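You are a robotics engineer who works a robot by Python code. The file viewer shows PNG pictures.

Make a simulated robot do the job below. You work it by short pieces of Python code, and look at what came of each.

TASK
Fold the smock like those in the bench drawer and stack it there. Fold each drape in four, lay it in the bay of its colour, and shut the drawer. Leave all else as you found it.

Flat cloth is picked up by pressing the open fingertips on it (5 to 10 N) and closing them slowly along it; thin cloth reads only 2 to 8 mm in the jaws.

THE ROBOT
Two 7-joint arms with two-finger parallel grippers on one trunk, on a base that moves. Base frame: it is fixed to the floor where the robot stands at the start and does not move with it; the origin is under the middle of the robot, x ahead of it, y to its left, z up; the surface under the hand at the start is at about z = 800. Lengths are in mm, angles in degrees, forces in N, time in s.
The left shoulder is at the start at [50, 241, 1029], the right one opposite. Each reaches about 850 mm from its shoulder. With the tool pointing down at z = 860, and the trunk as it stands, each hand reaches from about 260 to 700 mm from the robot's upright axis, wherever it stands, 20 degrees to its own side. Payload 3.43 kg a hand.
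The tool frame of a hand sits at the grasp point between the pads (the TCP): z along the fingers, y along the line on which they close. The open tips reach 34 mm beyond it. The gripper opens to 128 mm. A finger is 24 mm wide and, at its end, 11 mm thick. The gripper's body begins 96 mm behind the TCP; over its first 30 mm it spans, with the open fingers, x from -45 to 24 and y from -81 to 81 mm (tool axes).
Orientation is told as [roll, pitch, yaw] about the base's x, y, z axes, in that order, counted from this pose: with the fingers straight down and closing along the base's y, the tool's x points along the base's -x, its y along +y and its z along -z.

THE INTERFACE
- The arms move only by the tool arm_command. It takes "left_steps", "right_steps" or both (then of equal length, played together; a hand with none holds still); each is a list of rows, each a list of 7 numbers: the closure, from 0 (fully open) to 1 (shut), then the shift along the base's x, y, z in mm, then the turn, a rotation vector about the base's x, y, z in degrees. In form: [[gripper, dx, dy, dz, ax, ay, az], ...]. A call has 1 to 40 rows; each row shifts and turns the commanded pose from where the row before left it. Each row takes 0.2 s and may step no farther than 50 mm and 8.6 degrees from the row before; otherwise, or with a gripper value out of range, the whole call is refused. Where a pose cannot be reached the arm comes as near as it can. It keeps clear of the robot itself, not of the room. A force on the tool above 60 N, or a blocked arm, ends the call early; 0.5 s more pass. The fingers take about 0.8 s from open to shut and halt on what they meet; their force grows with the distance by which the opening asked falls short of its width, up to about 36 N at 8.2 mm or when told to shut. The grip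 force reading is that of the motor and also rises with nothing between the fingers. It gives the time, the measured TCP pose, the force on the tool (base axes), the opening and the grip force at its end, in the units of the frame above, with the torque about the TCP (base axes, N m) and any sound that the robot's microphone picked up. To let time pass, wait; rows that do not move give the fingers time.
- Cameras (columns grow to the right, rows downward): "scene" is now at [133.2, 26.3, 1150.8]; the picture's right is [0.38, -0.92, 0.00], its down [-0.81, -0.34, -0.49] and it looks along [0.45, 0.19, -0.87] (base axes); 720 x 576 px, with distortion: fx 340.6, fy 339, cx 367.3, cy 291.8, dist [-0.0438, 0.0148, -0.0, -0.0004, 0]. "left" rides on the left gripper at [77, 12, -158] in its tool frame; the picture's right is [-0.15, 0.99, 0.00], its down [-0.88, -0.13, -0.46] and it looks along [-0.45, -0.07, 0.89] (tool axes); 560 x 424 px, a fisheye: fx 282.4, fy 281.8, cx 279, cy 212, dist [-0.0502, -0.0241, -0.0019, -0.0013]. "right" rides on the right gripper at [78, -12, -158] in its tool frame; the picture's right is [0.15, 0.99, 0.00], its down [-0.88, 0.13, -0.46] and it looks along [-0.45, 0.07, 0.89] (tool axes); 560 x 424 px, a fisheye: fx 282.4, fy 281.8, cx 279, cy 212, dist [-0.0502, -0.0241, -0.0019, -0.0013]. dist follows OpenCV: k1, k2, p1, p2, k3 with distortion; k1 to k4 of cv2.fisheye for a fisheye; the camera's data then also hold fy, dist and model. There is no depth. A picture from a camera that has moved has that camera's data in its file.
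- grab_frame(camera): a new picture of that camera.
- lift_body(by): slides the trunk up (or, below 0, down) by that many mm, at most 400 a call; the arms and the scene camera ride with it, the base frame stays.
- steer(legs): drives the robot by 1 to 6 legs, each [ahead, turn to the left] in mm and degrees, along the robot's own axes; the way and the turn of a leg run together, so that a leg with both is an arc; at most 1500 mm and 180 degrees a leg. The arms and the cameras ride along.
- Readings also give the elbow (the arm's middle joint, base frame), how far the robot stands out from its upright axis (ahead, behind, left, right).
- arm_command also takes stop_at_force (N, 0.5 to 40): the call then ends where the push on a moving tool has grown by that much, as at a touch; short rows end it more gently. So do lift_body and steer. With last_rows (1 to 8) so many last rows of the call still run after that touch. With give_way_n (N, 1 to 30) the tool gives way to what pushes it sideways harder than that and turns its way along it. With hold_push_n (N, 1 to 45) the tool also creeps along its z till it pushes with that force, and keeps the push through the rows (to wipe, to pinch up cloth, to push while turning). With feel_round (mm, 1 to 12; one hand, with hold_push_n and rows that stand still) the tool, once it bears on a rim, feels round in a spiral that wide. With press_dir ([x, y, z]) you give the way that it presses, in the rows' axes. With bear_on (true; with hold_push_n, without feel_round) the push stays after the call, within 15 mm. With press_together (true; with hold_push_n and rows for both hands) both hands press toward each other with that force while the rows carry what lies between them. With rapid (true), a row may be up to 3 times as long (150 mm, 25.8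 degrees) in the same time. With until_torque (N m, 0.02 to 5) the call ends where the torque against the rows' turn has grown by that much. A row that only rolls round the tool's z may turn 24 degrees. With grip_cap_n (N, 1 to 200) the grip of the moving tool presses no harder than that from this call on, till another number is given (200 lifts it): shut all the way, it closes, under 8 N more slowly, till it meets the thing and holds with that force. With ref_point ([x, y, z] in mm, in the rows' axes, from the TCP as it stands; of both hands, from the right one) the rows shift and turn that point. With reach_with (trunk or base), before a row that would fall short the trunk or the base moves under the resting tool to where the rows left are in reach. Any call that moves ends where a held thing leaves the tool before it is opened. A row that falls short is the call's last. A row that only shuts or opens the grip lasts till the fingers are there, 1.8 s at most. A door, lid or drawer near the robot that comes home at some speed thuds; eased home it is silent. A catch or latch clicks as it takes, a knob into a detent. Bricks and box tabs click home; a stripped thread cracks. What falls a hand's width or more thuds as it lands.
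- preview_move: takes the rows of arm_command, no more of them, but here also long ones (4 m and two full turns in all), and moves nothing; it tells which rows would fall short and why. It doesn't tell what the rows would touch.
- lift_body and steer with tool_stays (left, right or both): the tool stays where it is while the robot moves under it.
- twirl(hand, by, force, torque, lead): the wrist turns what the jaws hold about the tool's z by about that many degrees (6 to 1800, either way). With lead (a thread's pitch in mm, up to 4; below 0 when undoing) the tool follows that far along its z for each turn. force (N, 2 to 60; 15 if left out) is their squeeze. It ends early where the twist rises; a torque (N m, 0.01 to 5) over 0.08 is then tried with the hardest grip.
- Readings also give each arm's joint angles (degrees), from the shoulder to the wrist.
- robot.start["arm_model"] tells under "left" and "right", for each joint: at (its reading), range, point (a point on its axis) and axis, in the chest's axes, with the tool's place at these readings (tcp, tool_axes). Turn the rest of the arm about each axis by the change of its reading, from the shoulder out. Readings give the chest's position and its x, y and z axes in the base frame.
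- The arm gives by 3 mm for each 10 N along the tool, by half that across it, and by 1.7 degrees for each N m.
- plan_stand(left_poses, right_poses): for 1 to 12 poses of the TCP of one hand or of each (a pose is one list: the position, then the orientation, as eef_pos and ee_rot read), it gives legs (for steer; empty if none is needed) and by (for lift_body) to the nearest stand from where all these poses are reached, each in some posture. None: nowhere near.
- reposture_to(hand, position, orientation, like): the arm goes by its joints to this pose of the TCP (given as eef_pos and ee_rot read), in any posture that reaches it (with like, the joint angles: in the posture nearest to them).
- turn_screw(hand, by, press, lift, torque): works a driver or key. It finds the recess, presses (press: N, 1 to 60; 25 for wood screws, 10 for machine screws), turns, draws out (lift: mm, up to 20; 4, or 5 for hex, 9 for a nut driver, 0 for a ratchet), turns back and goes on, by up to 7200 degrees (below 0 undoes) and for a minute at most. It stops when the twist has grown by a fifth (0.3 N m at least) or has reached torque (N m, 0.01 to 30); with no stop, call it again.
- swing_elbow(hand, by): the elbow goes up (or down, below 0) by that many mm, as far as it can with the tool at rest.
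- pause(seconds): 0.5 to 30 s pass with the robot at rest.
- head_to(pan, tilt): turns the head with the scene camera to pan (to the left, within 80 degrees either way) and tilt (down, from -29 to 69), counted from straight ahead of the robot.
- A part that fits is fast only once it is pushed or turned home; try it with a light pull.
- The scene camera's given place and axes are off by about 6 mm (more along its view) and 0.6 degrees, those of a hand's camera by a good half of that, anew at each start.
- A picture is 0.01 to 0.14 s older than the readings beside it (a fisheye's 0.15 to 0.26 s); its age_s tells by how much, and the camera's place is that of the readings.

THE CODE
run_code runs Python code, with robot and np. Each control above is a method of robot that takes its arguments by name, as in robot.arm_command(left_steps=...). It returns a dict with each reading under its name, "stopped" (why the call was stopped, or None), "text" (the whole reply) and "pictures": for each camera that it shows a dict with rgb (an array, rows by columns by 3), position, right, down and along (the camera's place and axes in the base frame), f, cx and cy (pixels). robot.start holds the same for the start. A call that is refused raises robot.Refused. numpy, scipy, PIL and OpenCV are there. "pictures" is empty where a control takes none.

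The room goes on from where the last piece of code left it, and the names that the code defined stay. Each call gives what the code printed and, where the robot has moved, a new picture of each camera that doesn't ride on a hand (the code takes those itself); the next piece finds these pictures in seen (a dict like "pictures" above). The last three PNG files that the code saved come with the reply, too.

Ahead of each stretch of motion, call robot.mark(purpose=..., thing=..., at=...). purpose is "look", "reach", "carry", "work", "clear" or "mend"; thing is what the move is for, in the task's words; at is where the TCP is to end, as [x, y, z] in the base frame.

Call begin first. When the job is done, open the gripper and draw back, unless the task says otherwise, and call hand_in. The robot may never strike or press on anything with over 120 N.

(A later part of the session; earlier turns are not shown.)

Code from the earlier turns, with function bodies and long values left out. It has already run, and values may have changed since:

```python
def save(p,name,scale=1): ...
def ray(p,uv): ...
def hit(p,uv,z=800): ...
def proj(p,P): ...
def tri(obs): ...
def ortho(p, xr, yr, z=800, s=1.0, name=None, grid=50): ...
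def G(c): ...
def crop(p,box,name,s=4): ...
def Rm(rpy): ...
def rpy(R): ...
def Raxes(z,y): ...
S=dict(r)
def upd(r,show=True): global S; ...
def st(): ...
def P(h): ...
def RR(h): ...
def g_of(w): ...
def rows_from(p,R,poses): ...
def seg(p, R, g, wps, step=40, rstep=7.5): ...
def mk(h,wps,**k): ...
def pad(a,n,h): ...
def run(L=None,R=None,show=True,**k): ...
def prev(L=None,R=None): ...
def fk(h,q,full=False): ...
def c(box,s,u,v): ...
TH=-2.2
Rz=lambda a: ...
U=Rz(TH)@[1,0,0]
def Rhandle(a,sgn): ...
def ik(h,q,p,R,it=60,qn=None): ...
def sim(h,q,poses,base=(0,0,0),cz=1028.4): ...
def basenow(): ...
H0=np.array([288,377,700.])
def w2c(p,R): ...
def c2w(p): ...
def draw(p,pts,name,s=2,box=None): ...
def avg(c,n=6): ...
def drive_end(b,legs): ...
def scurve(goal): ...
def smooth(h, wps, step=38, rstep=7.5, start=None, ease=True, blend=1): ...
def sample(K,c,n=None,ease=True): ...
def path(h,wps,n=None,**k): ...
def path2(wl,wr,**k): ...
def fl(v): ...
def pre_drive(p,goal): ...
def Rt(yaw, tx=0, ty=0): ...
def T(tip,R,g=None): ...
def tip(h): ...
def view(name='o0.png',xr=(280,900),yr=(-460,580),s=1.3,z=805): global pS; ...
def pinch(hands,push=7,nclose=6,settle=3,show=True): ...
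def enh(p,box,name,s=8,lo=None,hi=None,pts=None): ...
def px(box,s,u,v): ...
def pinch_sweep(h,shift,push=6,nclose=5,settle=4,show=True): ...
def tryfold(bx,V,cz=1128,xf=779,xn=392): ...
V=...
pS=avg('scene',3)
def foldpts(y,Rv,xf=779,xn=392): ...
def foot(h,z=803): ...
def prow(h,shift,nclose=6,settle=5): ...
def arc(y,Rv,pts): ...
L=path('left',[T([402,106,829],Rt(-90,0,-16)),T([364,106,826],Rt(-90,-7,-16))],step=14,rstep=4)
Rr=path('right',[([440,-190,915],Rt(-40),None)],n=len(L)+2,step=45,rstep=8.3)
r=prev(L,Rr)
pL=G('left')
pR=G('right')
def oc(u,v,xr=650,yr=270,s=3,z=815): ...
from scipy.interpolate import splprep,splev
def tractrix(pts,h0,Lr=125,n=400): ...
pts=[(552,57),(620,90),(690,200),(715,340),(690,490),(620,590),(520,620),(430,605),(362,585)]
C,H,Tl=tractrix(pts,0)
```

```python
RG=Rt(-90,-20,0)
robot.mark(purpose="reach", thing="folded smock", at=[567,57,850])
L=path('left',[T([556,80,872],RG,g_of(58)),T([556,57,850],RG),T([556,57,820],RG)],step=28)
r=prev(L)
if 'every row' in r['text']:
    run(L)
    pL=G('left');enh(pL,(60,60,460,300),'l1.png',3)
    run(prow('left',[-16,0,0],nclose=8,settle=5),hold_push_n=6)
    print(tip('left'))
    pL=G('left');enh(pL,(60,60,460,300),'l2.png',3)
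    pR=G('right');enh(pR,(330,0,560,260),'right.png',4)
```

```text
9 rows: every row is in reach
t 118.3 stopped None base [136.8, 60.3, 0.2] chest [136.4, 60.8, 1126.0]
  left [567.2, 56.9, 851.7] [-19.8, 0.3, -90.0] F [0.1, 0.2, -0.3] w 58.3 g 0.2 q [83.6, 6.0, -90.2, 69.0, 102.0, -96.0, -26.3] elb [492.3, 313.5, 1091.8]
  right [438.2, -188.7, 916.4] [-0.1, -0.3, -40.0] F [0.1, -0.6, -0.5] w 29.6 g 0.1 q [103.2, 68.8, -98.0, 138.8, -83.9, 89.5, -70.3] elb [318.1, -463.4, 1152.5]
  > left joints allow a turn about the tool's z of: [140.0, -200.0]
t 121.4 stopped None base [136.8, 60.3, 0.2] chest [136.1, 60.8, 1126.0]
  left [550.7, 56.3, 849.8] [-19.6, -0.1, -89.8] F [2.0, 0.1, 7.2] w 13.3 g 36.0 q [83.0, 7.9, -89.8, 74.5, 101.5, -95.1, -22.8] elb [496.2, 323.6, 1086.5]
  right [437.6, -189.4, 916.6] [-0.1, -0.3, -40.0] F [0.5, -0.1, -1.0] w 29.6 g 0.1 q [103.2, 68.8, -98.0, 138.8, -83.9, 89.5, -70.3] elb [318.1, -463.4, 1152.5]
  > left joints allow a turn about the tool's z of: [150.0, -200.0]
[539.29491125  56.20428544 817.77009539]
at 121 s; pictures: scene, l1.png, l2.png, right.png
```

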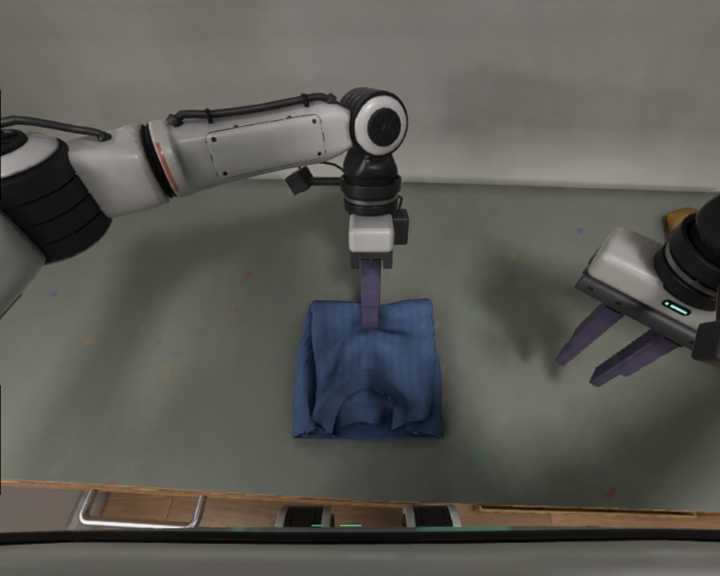

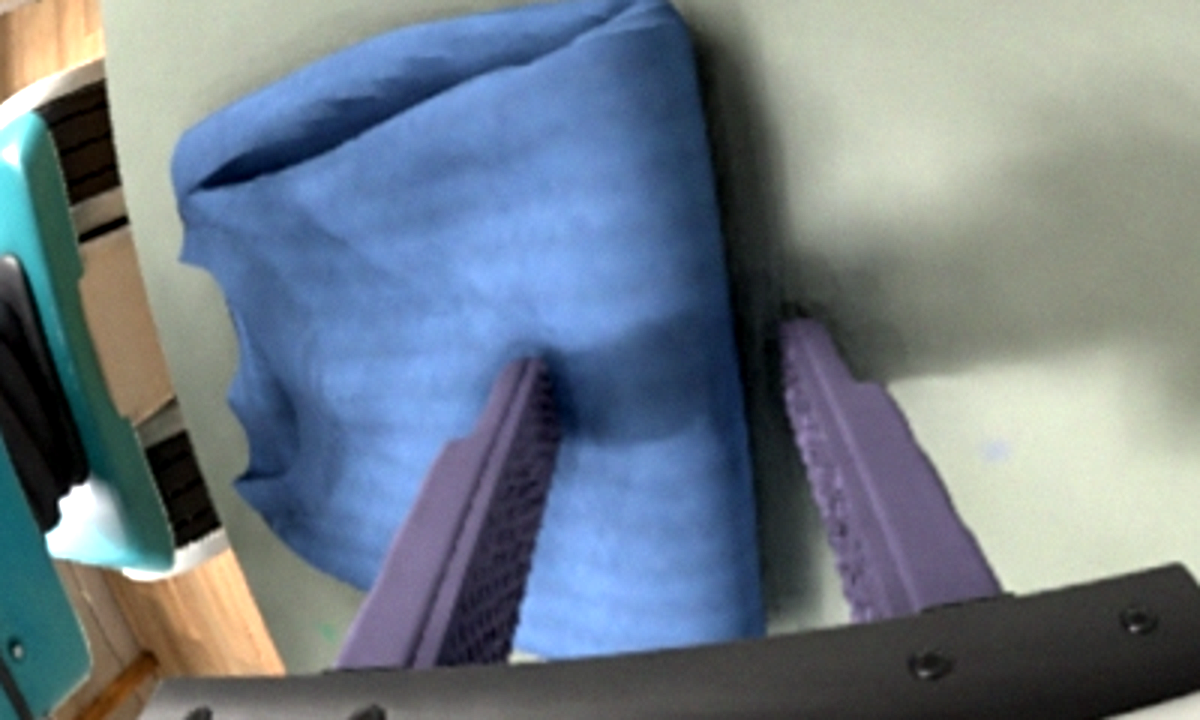

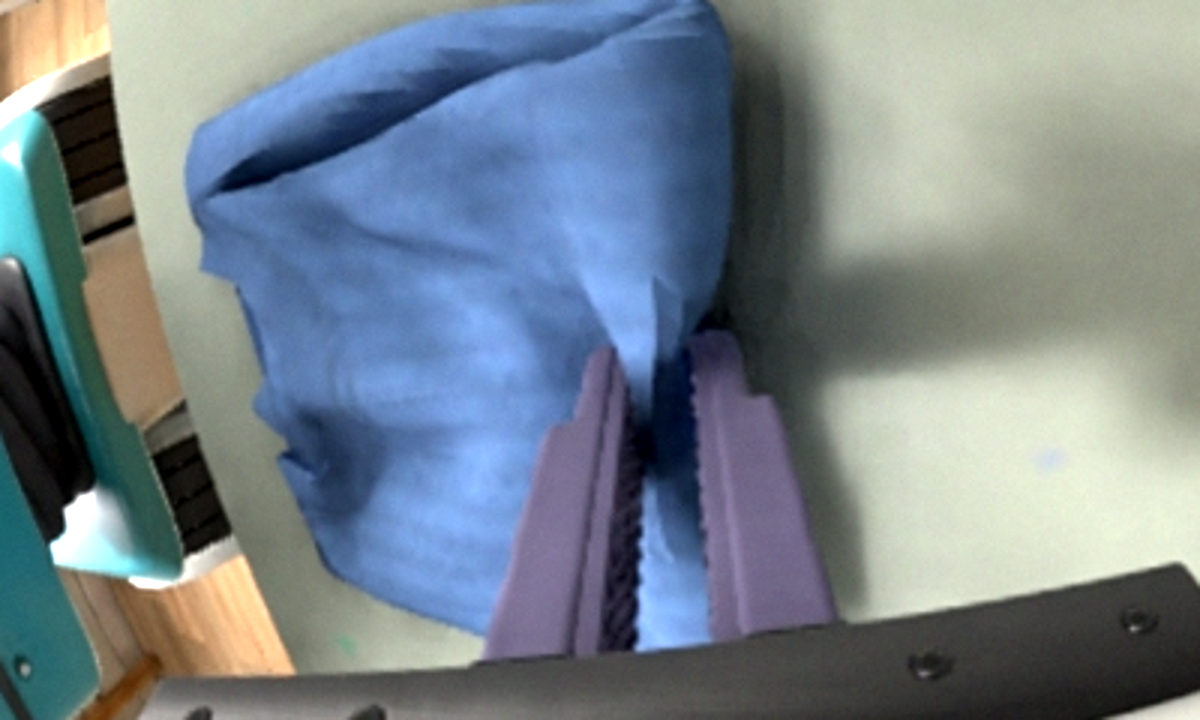

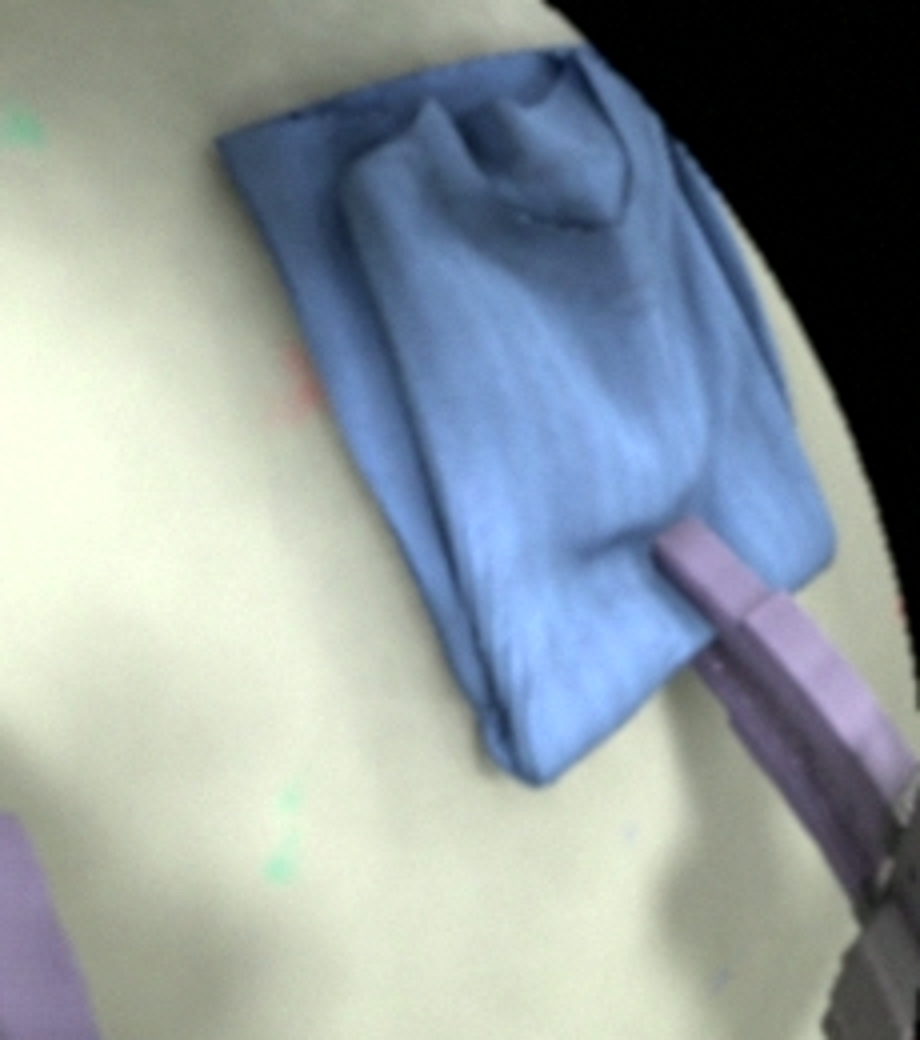

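```python
pts=[(540,57),(605,85),(675,190),(700,335),(678,485),(610,585),(510,615),(420,602),(346,582)]
C,H,Tl=tractrix(pts,0)
print(H[-1],Tl[-1])
def dragpose(i,z=836): return T([C[i,0],C[i,1],z],Rz(H[i])@RG,1)
robot.mark(purpose="carry", thing="folded smock", at=[335,582,860])
wp=[T([543,57,832],RG,1)]+[dragpose(i) for i in range(20,201,10)]
L=path('left',wp,step=26,rstep=6)
r=prev(L)
if 'every row' in r['text']: run(L)
view(xr=(300,850),yr=(-100,800),s=1.5,z=815)
pL=G('left');enh(pL,(0,0,560,330),'left.png',2)
```

```text
178.4312382441264 [470.9531487  578.57792038]
21 rows: every row is in reach
t 125.9 stopped None base [136.8, 60.3, 0.2] chest [136.5, 60.7, 1125.6]
  left [692.9, 446.8, 864.8] [-20.5, 0.2, -6.9] F [-0.4, 0.2, -1.1] w 12.8 g 33.6 q [82.3, 49.2, -82.9, 51.9, 105.7, -89.9, -4.9] elb [403.4, 523.6, 1099.5]
  right [438.0, -189.5, 916.6] [-0.1, -0.3, -40.1] F [-0.5, -0.3, -0.4] w 29.6 g 0.0 q [103.3, 68.8, -98.0, 138.8, -83.8, 89.5, -70.3] elb [318.1, -463.4, 1152.5]
  > left joints allow a turn about the tool's z of: [160.0, -180.0]
at 126 s; pictures: scene, o0.png, left.png
```

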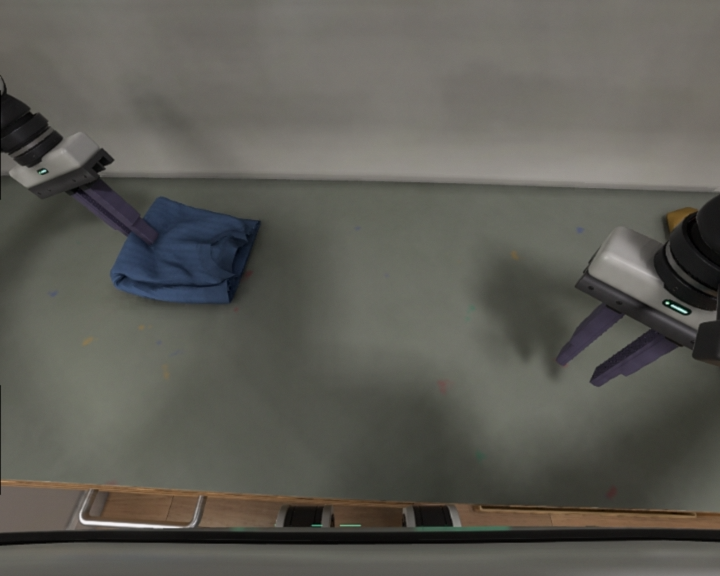

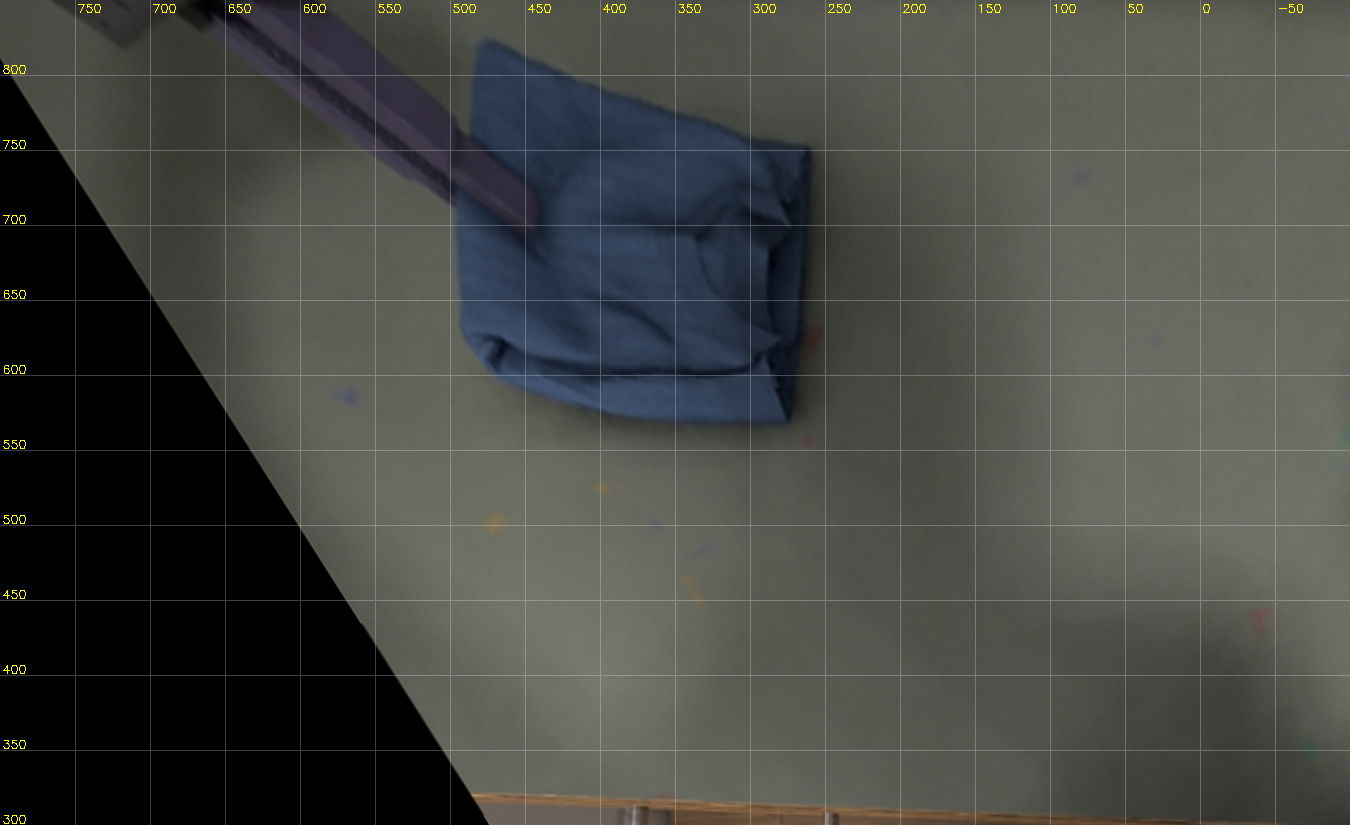

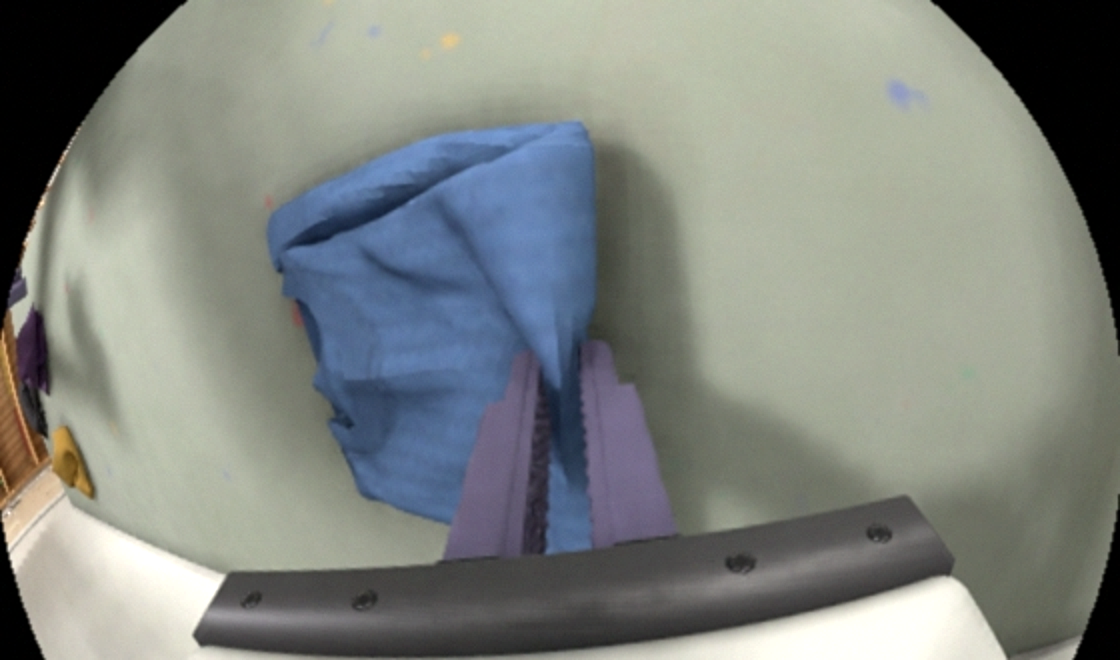

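```python
wp=[dragpose(i,833) for i in list(range(210,400,10))+[399]]
L=path('left',wp,step=26,rstep=6)
r=prev(L)
if 'every row' in r['text']: run(L)
upd(robot.head_to(pan=35,tilt=52),False)
view(xr=(250,700),yr=(300,850),s=2.2,z=815)
pL=G('left');enh(pL,(0,0,560,330),'left.png',2)
```

```text
21 rows: every row is in reach
t 130.9 stopped None base [136.8, 60.3, 0.2] chest [136.4, 60.7, 1126.1]
  left [333.6, 582.2, 866.6] [-19.7, 0.0, 88.2] F [0.5, -0.2, -0.6] w 12.1 g 31.6 q [71.1, 138.2, -93.0, 129.9, 95.6, -49.6, 77.0] elb [-19.7, 524.1, 1196.7]
  right [437.8, -189.5, 916.6] [0.0, -0.4, -40.1] F [0.3, -1.0, 0.4] w 29.6 g 0.1 q [103.2, 68.8, -98.0, 138.8, -83.9, 89.5, -70.3] elb [318.1, -463.4, 1152.5]
  > left joints allow a turn about the tool's z of: [250.0, -140.0]
at 133 s; pictures: scene, o0.png, left.png
```

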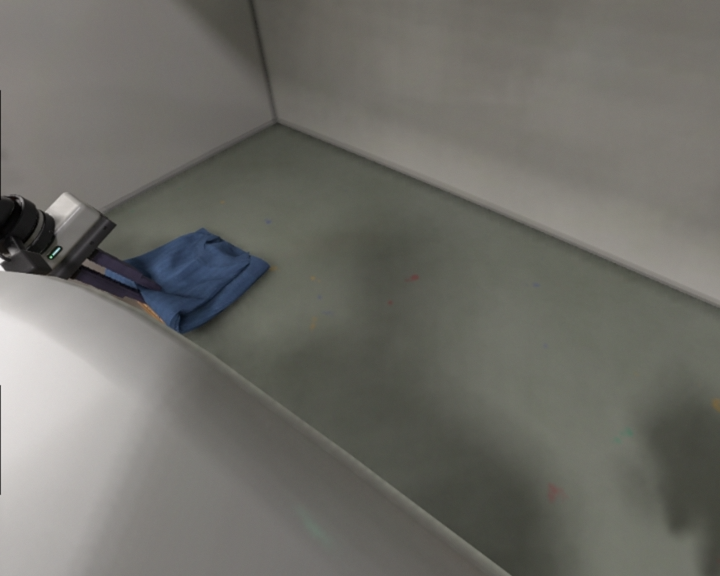

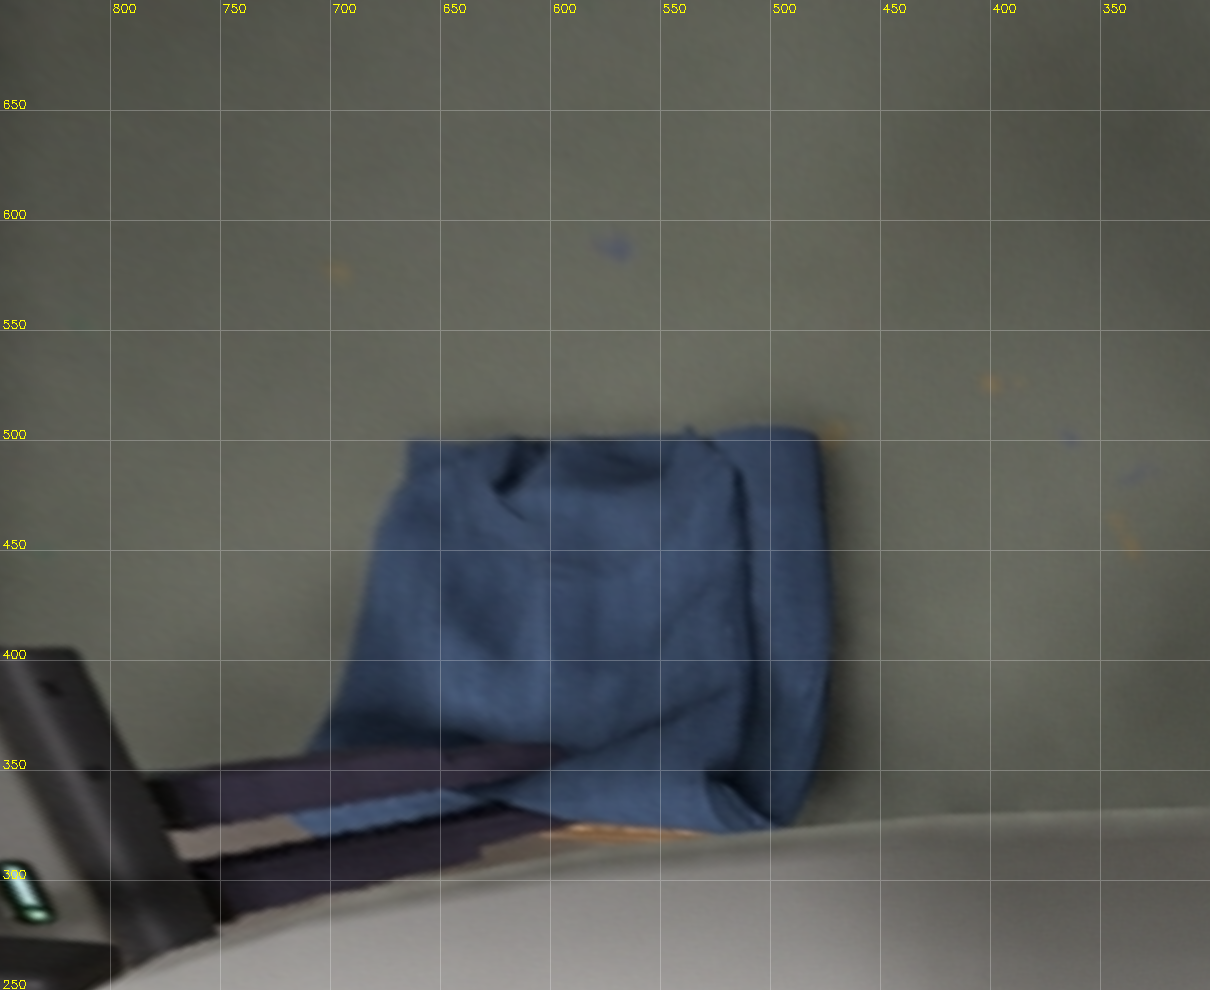

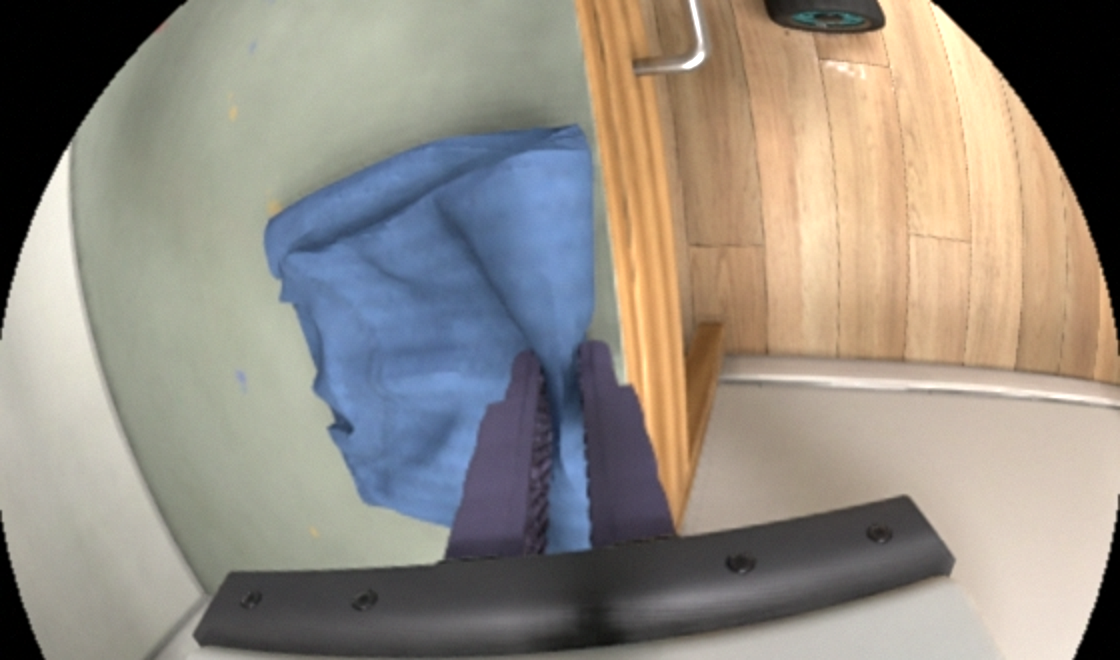

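```python
robot.mark(purpose="clear", thing="folded smock", at=[285,585,920])
Rp=RR('left')
run(path('left',[T([340,583,820],Rp,1)],step=10,n=2),show=False)
run([[g_of(30),-6,0,0,0,0,0],[g_of(50),-10,0,0,0,0,0],[g_of(56),-8,0,3,0,0,0]],show=False)
run(path('left',[T([300,584,850],Rp),T([300,560,900],Rp,g_of(40))],step=25))
view(xr=(250,700),yr=(300,850),s=2.2,z=815)
pL=G('left');enh(pL,(0,0,560,330),'left.png',2)
for bx,cz in ((-175,1128),(-175,1188),(-200,1188)):
  for a in (50,62):
    for hy in (0,40):
        Rh=Rhandle(a,1); tcp=H0+V*hy-15*Rh[:,2]; pre=tcp-Rh[:,2]*70
        ps=seg(pre,Rh,0,[(tcp,None,None),(tcp-U*280,None,None)])
        q,e=ik('left',[10,40,-10,107,42,-60,115],pre-[bx,60,cz],Rh,it=100)
        o=sim('left',q,ps,(bx,60,0),cz)
        print(bx,cz,a,hy,int(e),q.round(),max(int(e) for e,q in o),o[-1][1].round())
```

```text
t 136.7 stopped None base [136.8, 60.3, 0.2] chest [137.2, 59.9, 1125.6]
  left [294.3, 585.3, 880.8] [-19.5, -0.1, 88.4] F [0.8, 0.0, -0.3] w 51.8 g 0.0 q [50.4, 146.6, -89.8, 131.3, 114.6, -34.5, 59.9] elb [-5.1, 488.9, 1283.5]
  right [437.9, -189.4, 916.7] [-0.1, -0.3, -40.0] F [0.2, -0.3, -0.3] w 29.6 g 0.0 q [103.2, 68.8, -98.0, 138.8, -83.9, 89.5, -70.3] elb [318.1, -463.4, 1152.5]
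  > left hand out of reach, approached as far as the arm can: row 3 (row 3: joint 2 at its end (1 is at the shoulder); short by 17.0 mm and 0.0 degrees)
  > left joints allow a turn about the tool's z of: [240.0, -120.0]
-175 1128 50 0 0 [-21.  47.  -3. 131.  22. -62. 122.] 1 [-63. -17.  33. 138.  54. -49.  37.]
-175 1128 50 40 841 [111.  39. -45.   8.  46. -14.  62.] 855 [117.  42. -15.   8.  11. -28.  59.]
-175 1128 62 0 0 [ -2.  50. -11. 126.  35. -79. 122.] 0 [-56. -13.  32. 144.  35. -65.  56.]
-175 1128 62 40 863 [111.  38. -42.   8.  39. -15.  61.] 867 [118.  43. -59.   8.  44. -24.  64.]
-175 1188 50 0 0 [-22.  41.  -7. 122.  16. -54. 120.] 0 [-59. -15.  30. 126.  55. -41.  32.]
-175 1188 50 40 821 [107.  39. -32.   8.  38. -13.  60.] 838 [114.  43.  -1.   8.   6. -28.  51.]
-175 1188 62 0 0 [ -6.  46. -14. 119.  29. -71. 119.] 0 [-59.  -2.  22. 133.  30. -50.  64.]
-175 1188 62 40 844 [109.  39. -44.   8.  41. -15.  61.] 850 [119.  44. -79.   8.  60. -29.  66.]
-200 1188 50 0 0 [-16.  41. -10. 119.  17. -55. 119.] 0 [-58.  -7.  24. 127.  47. -38.  45.]
-200 1188 50 40 839 [107.  38. -30.   8.  36. -12.  60.] 856 [113.  42.  14.   8.   5. -27.  40.]
-200 1188 62 0 0 [ -0.  45. -16. 115.  30. -72. 118.] 0 [-57.   8.  17. 132.  25. -50.  78.]
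-200 1188 62 40 862 [108.  38. -42.   8.  39. -15.  61.] 868 [115.  43. -54.   8.  39. -27.  64.]
at 137 s; pictures: scene, o0.png, left.png
```

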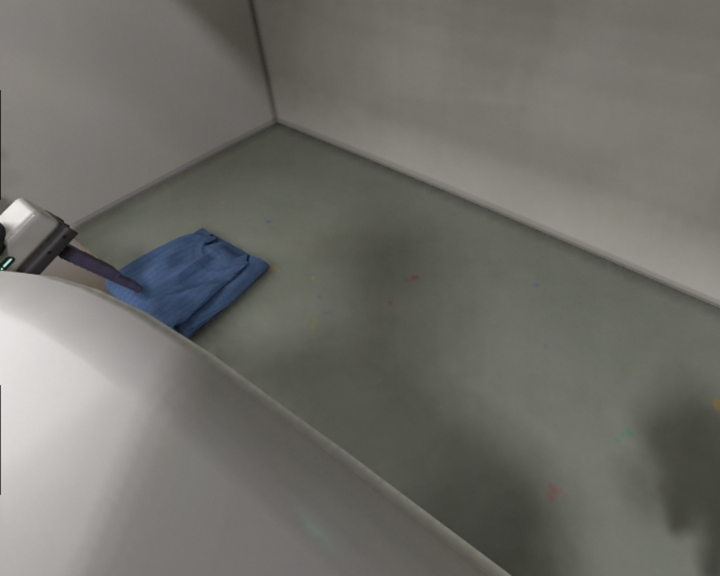

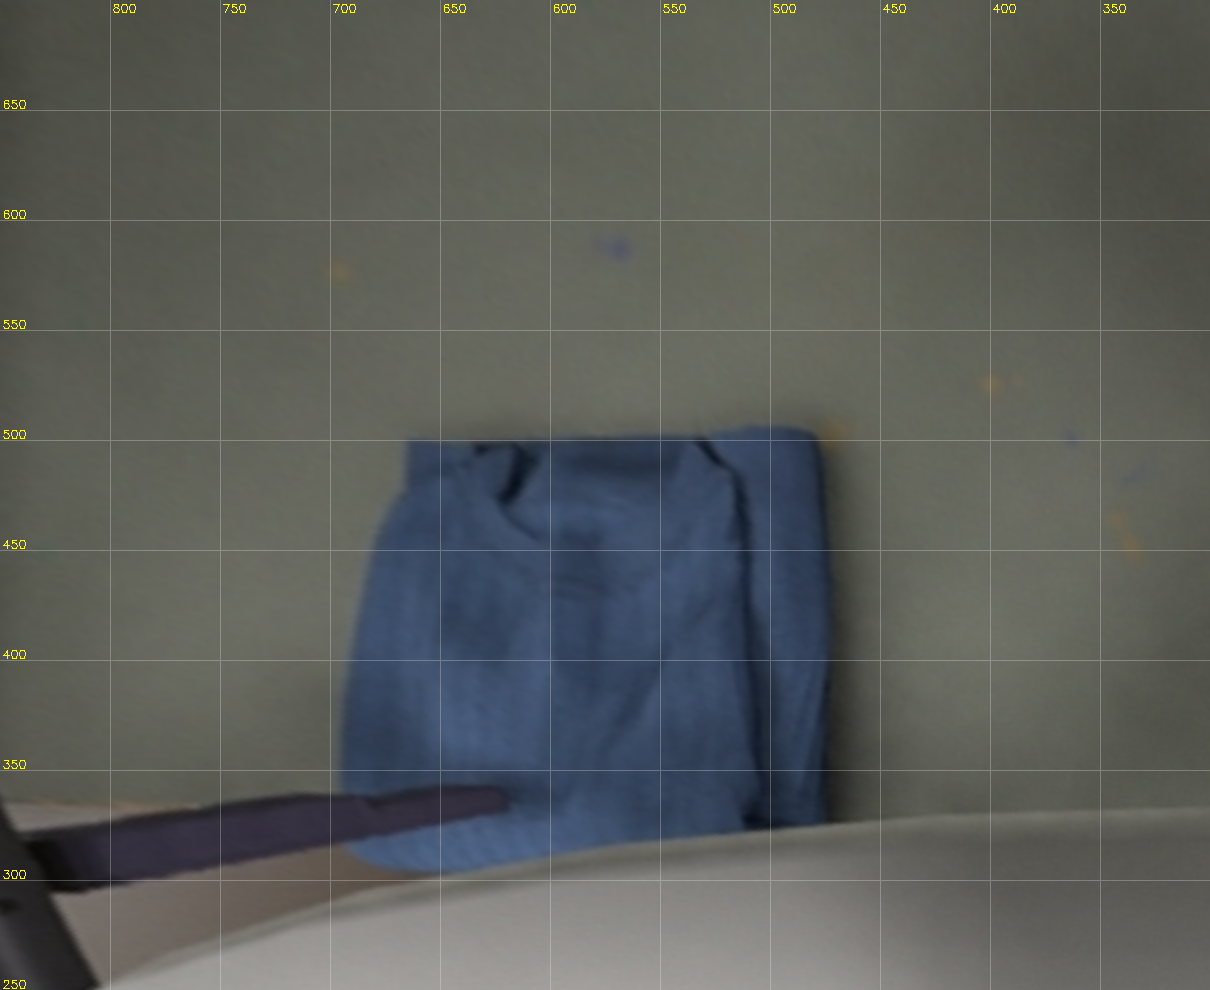

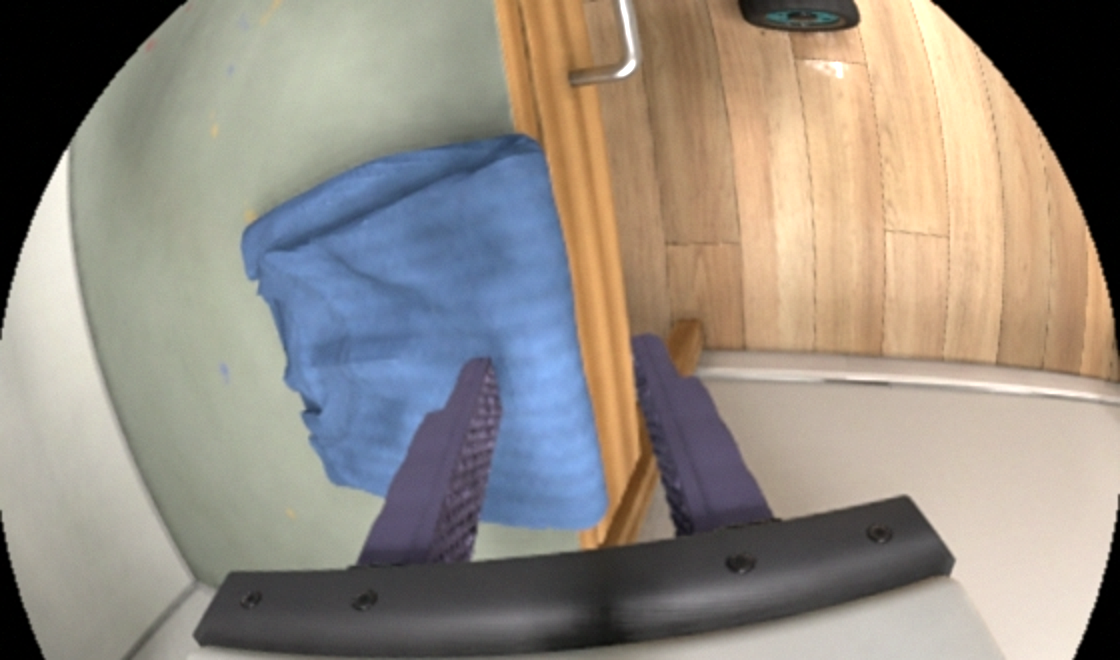

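```python
V=Rz(TH)@[0,1,0]
robot.mark(purpose="reach", thing="bench drawer handle", at=[235,379,765])
upd(robot.lift_body(by=60),False)
upd(robot.steer(legs=[[-335,0]]))
Rh=Rhandle(55,1); tcp=H0-15*Rh[:,2]; pre=tcp-Rh[:,2]*65
L=mk('left',[(pre,Rh,g_of(32)),(tcp,None,None),(tcp-U*280,None,None)]);prev(L)
q,e=ik('left',[-5,35,-5,115,25,-60,110],*w2c(pre,Rh),it=100);print(q.round(),e)
q0=np.array(S['left_joint angles'])
for t in np.linspace(0,1,7): 
    f=fk('left',q0+(q-q0)*t,True);print(c2w(f[0]).round(),c2w(f[2][3]).round())
```

```text
t 140.5 stopped None base [-193.2, 60.3, 0.7] chest [-188.7, 59.4, 1188.1]
  left [-35.9, 585.3, 941.0] [-19.5, -0.2, 88.9] F [1.0, -0.3, 0.7] w 51.8 g 0.1 q [50.6, 146.5, -90.0, 131.4, 114.1, -34.5, 60.3] elb [-333.8, 486.9, 1346.1]
  right [114.7, -188.0, 975.2] [-0.1, -0.3, -39.6] F [0.2, 0.0, 0.1] w 29.6 g 0.1 q [103.3, 68.8, -98.3, 138.8, -84.0, 89.3, -70.3] elb [-7.4, -461.3, 1216.1]
19 rows: every row is in reach
[-12.  35.  -7. 118.  21. -64. 110.] 0.0005745385070320842
[-38. 586. 942.] [-335.  487. 1345.]
[ 27. 562. 907.] [-254.  556. 1325.]
[ 97. 509. 864.] [-180.  599. 1268.]
[162. 436. 830.] [-130.  611. 1183.]
[214. 371. 812.] [-113.  594. 1088.]
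[248. 347. 799.] [-131.  548.  999.]
[242. 379. 766.] [-178.  478.  936.]
at 140 s; pictures: scene
```

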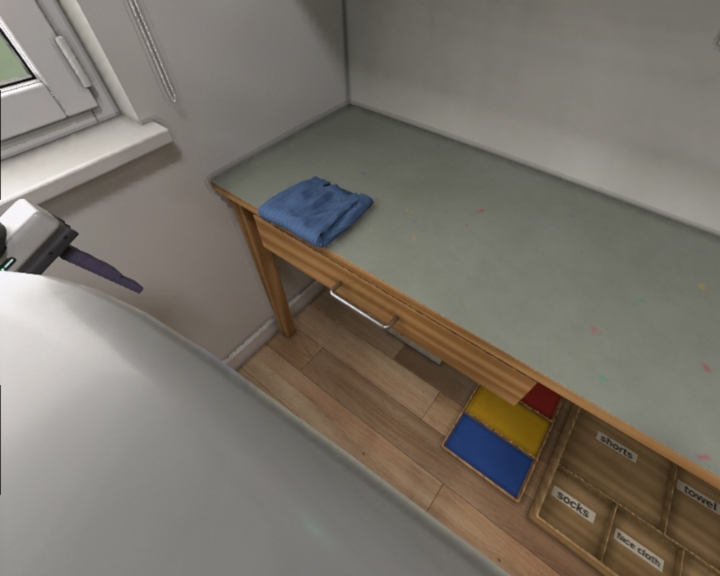

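```python
pre=tcp-Rh[:,2]*95
q,e=ik('left',[-5,35,-5,115,25,-60,110],*w2c(pre,Rh),it=100);print(q.round(),e)
upd(robot.reposture_to(hand='left',position=fl(pre),orientation=fl(rpy(Rh)),like=fl(q)))
nrm=Rh[:,1]*np.sign(Rh[2,1])
tcp2=tcp+nrm*1.0
L=path('left',[(tcp2-Rh[:,2]*55,Rh,g_of(30)),(tcp2,None,None)],step=25)
r=prev(L+[[1,*(-U*40),0,0,0]]*7)
if 'every row' in r['text']:
    run(L+[[1,0,0,0,0,0,0]])
    robot.mark(purpose="work", thing="bench drawer", at=fl(tcp2-U*280))
    if not S['stopped'] and 8<S['left_width']<15:
        TCP_SHUT2=P('left')
        d=np.array([8,16]+[24]*10+[11,5.])
        run([[1,*(-U*x),0,0,0] for x in d],give_way_n=8)
view(xr=(0,550),yr=(350,800),s=2.2,z=695)
```

```text
[-15.  37.  -4. 124.  23. -68. 112.] 0.0005328846381278964
t 145.4 stopped None base [-193.7, 60.3, 0.7] chest [-188.8, 59.4, 1187.8]
  left [225.3, 378.3, 790.3] [-35.2, 0.1, 87.9] F [-1.4, 0.4, 0.2] w 51.8 g 0.2 q [-15.7, 35.6, -2.1, 124.7, 22.8, -68.7, 109.7] elb [-191.8, 481.3, 932.9]
  right [114.5, -188.0, 975.1] [-0.1, -0.3, -39.6] F [-0.9, 0.3, 0.7] w 29.6 g 0.0 q [103.4, 68.7, -98.3, 138.8, -84.0, 89.4, -70.3] elb [-7.2, -463.4, 1216.9]
13 rows: every row is in reach
t 147.7 stopped None base [-193.7, 60.3, 0.7] chest [-188.8, 59.3, 1187.8]
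  left [281.1, 379.3, 712.3] [-35.0, 0.2, 87.8] F [0.8, 0.0, 1.2] w 11.7 g 36.1 q [-5.4, 29.1, -9.5, 103.4, 19.4, -57.7, 104.3] elb [-148.4, 447.5, 911.2]
  right [114.5, -188.1, 975.1] [-0.1, -0.3, -39.6] F [0.2, -0.9, -0.6] w 29.6 g 0.0 q [103.4, 68.7, -98.3, 138.8, -84.0, 89.3, -70.3] elb [-7.2, -463.4, 1216.9]
  > left joints allow a turn about the tool's z of: [360.0, -90.0]
t 150.9 stopped None base [-193.7, 60.3, 0.7] chest [-188.7, 59.6, 1187.8]
  left [1.6, 390.3, 712.8] [-35.5, 0.2, 87.9] F [4.1, 3.7, 1.4] w 11.7 g 36.1 q [-66.7, 24.1, 9.4, 129.5, 12.2, -28.1, 102.6] elb [-393.9, 429.2, 1057.5]
  right [114.6, -187.8, 975.1] [-0.1, -0.3, -39.6] F [-0.6, -0.2, 0.2] w 29.6 g 0.0 q [103.4, 68.7, -98.3, 138.8, -84.0, 89.4, -70.3] elb [-7.2, -463.4, 1216.9]
  > left joints allow a turn about the tool's z of: [270.0, -120.0]
at 151 s; pictures: scene, o0.png
```

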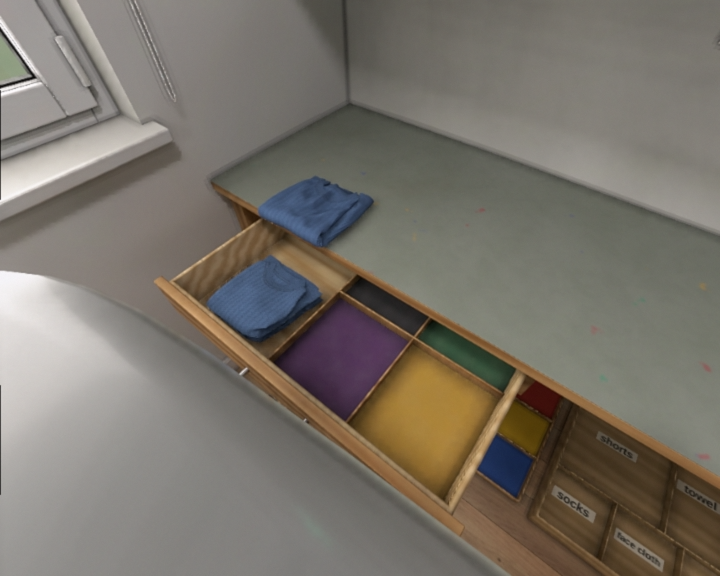

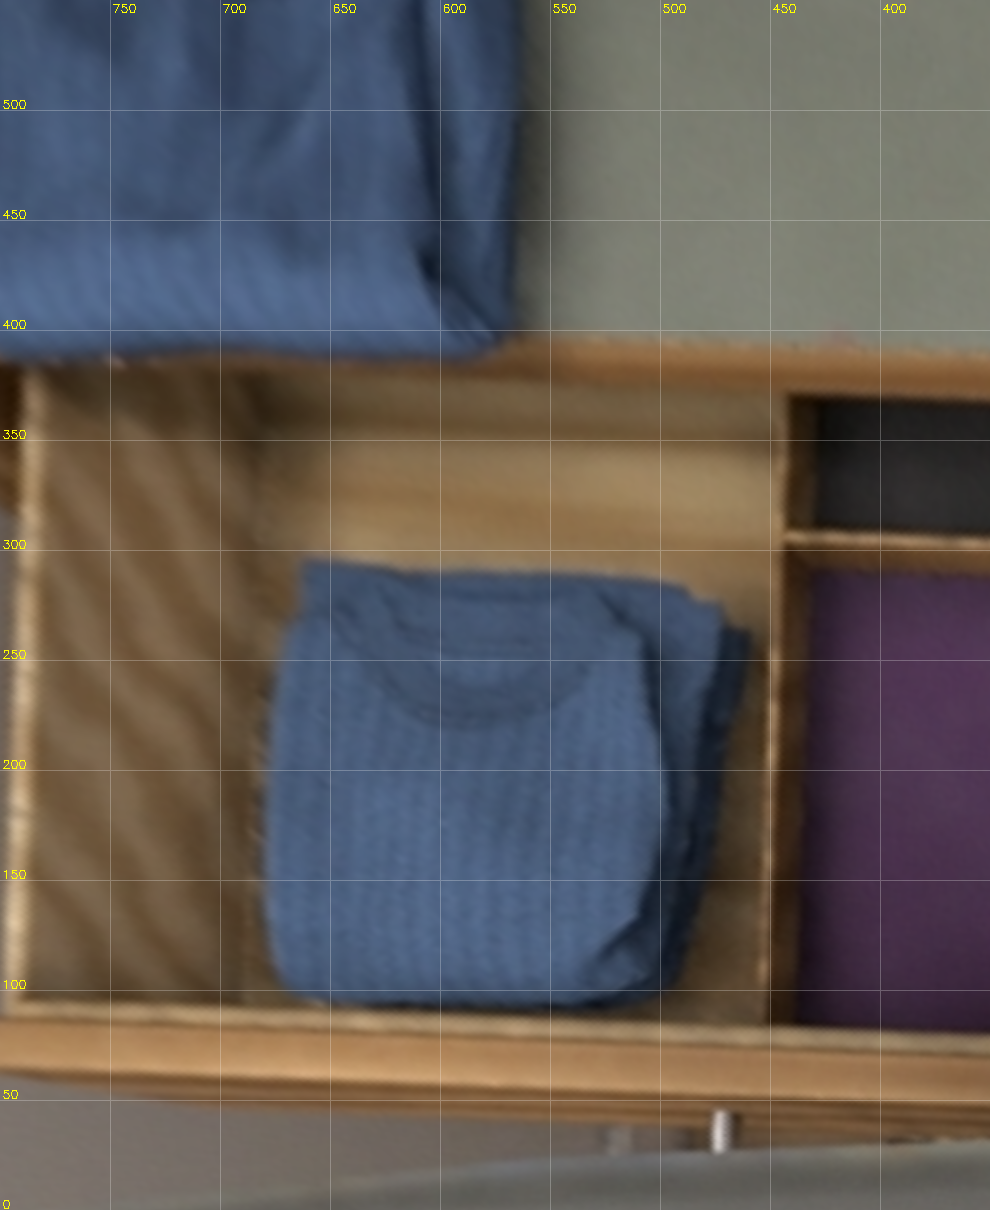

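```python
pG=pS
robot.mark(purpose="reach", thing="folded smock", at=[250,582,875])
run([[g_of(34),0,0,0,0,0,0]],show=False)
RK=Rhandle(52,1)
L=path('left',[(P('left')-Rh[:,2]*55,None,None),([-15,430,850],None,g_of(50)),([120,560,880],RK,g_of(60)),([235,582,875],RK,g_of(60))])
r=prev(L)
if 'every row' in r['text']: run(L)
pL=G('left');enh(pL,(0,0,560,330),'left.png',2)
view(xr=(0,550),yr=(350,800),s=2.2,z=695)
```

```text
15 rows: left hand would fall short: row 4, 5 (row 4: joint 1, 4 at its end (1 is at the shoulder); short by 24.0 mm and 0.0 degrees; another posture of the arm reaches the last pose; with reach_with the robot looks for a place from which the rows are in reach)
at 152 s; pictures: scene, left.png, o0.png
```

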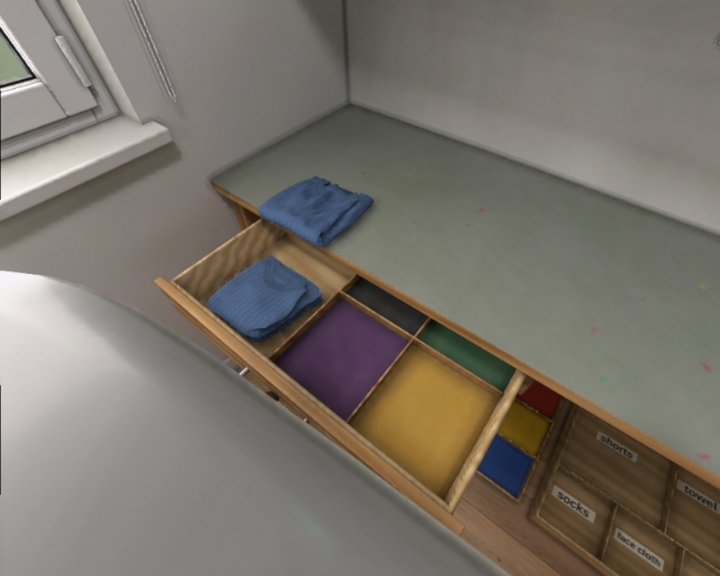

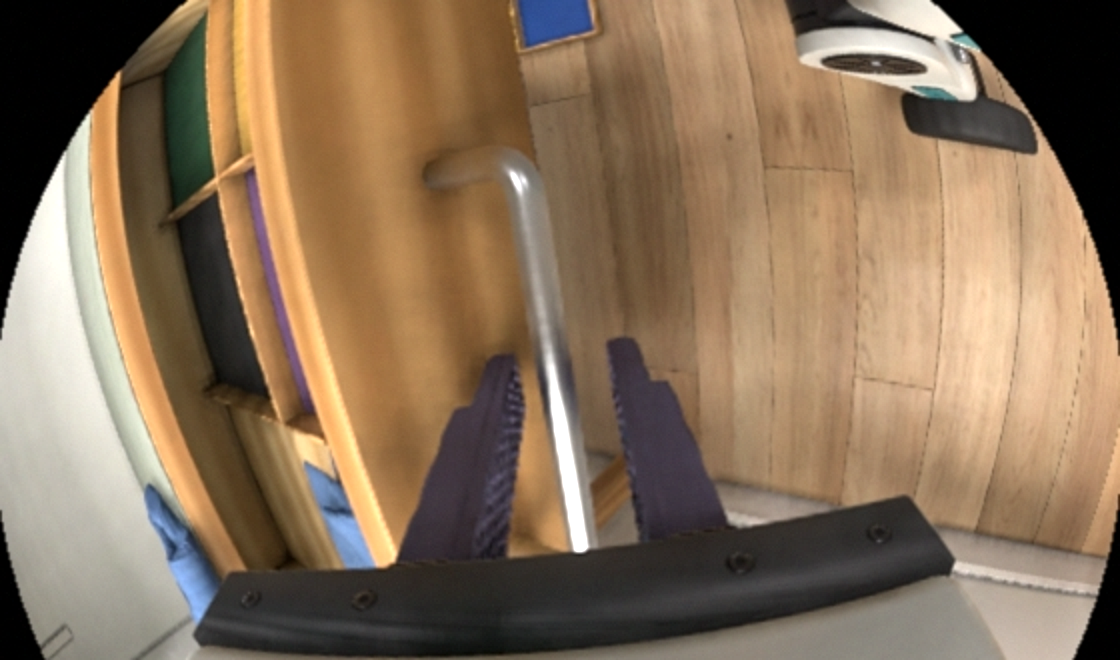

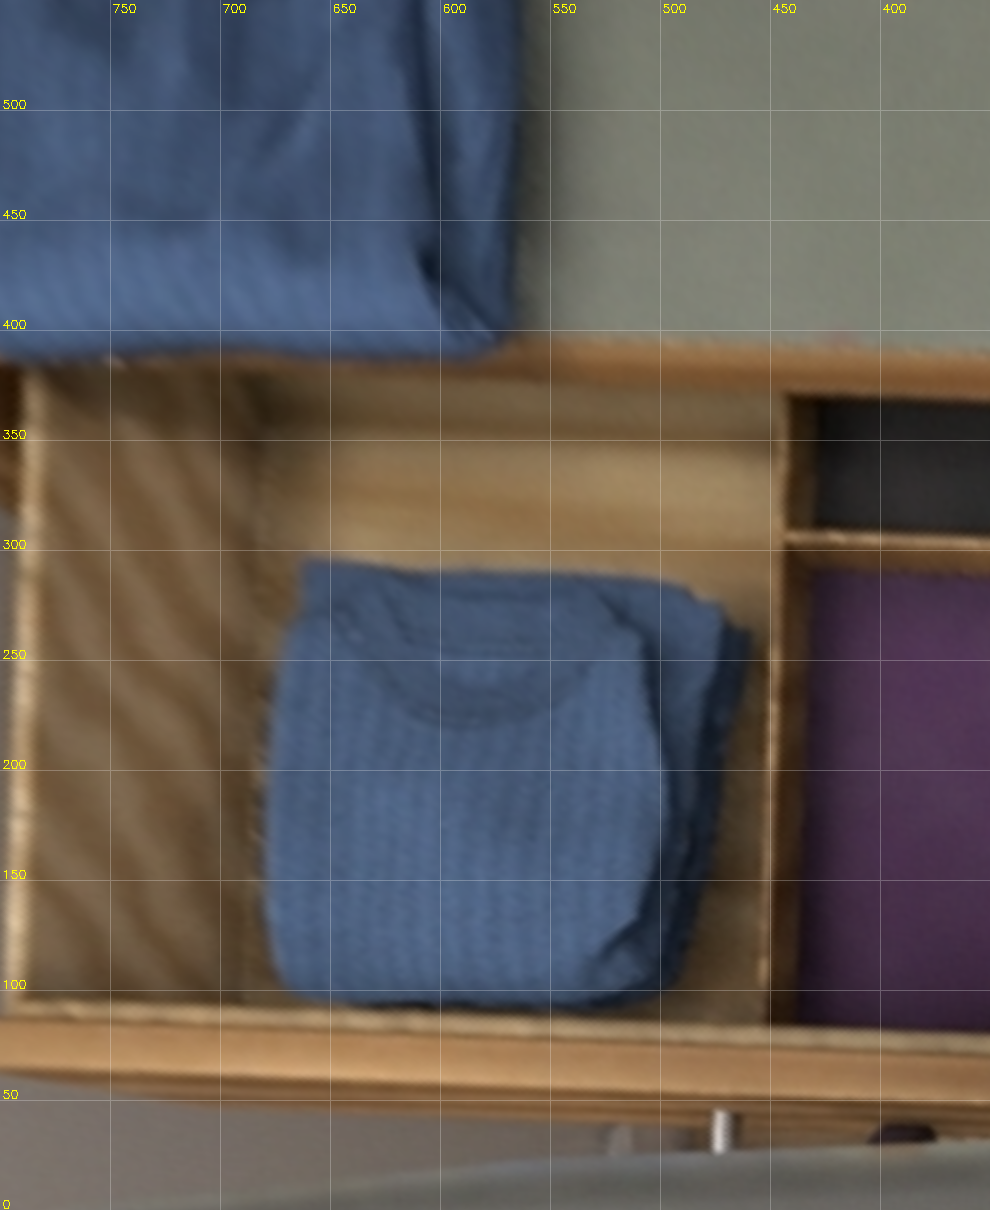

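```python
L=path('left',[(P('left')-Rh[:,2]*42,None,None),([-22,490,768],None,g_of(40)),([-5,555,835],None,g_of(50)),([120,578,870],RK,g_of(60)),([235,582,875],RK,g_of(60))])
r=prev(L)
if 'every row' in r['text']: run(L)
pL=G('left');enh(pL,(0,0,560,330),'left.png',2)
view(xr=(0,550),yr=(350,800),s=2.2,z=695)
```

```text
15 rows: every row is in reach
t 156.4 stopped None base [-191.6, 62.0, 0.5] chest [-188.9, 59.4, 1188.1]
  left [232.9, 580.8, 876.6] [-37.3, -0.3, 87.4] F [0.4, 0.3, -0.4] w 59.9 g 0.0 q [-15.4, 42.1, 33.8, 108.9, 55.7, -74.8, 76.5] elb [-186.8, 513.5, 968.0]
  right [114.4, -188.0, 975.1] [-0.1, -0.3, -39.6] F [0.2, 0.8, 0.3] w 29.6 g 0.0 q [103.3, 68.7, -98.3, 138.8, -84.0, 89.3, -70.3] elb [-7.2, -463.4, 1216.9]
  > left joints allow a turn about the tool's z of: [270.0, -240.0]
at 156 s; pictures: scene, left.png, o0.png
```

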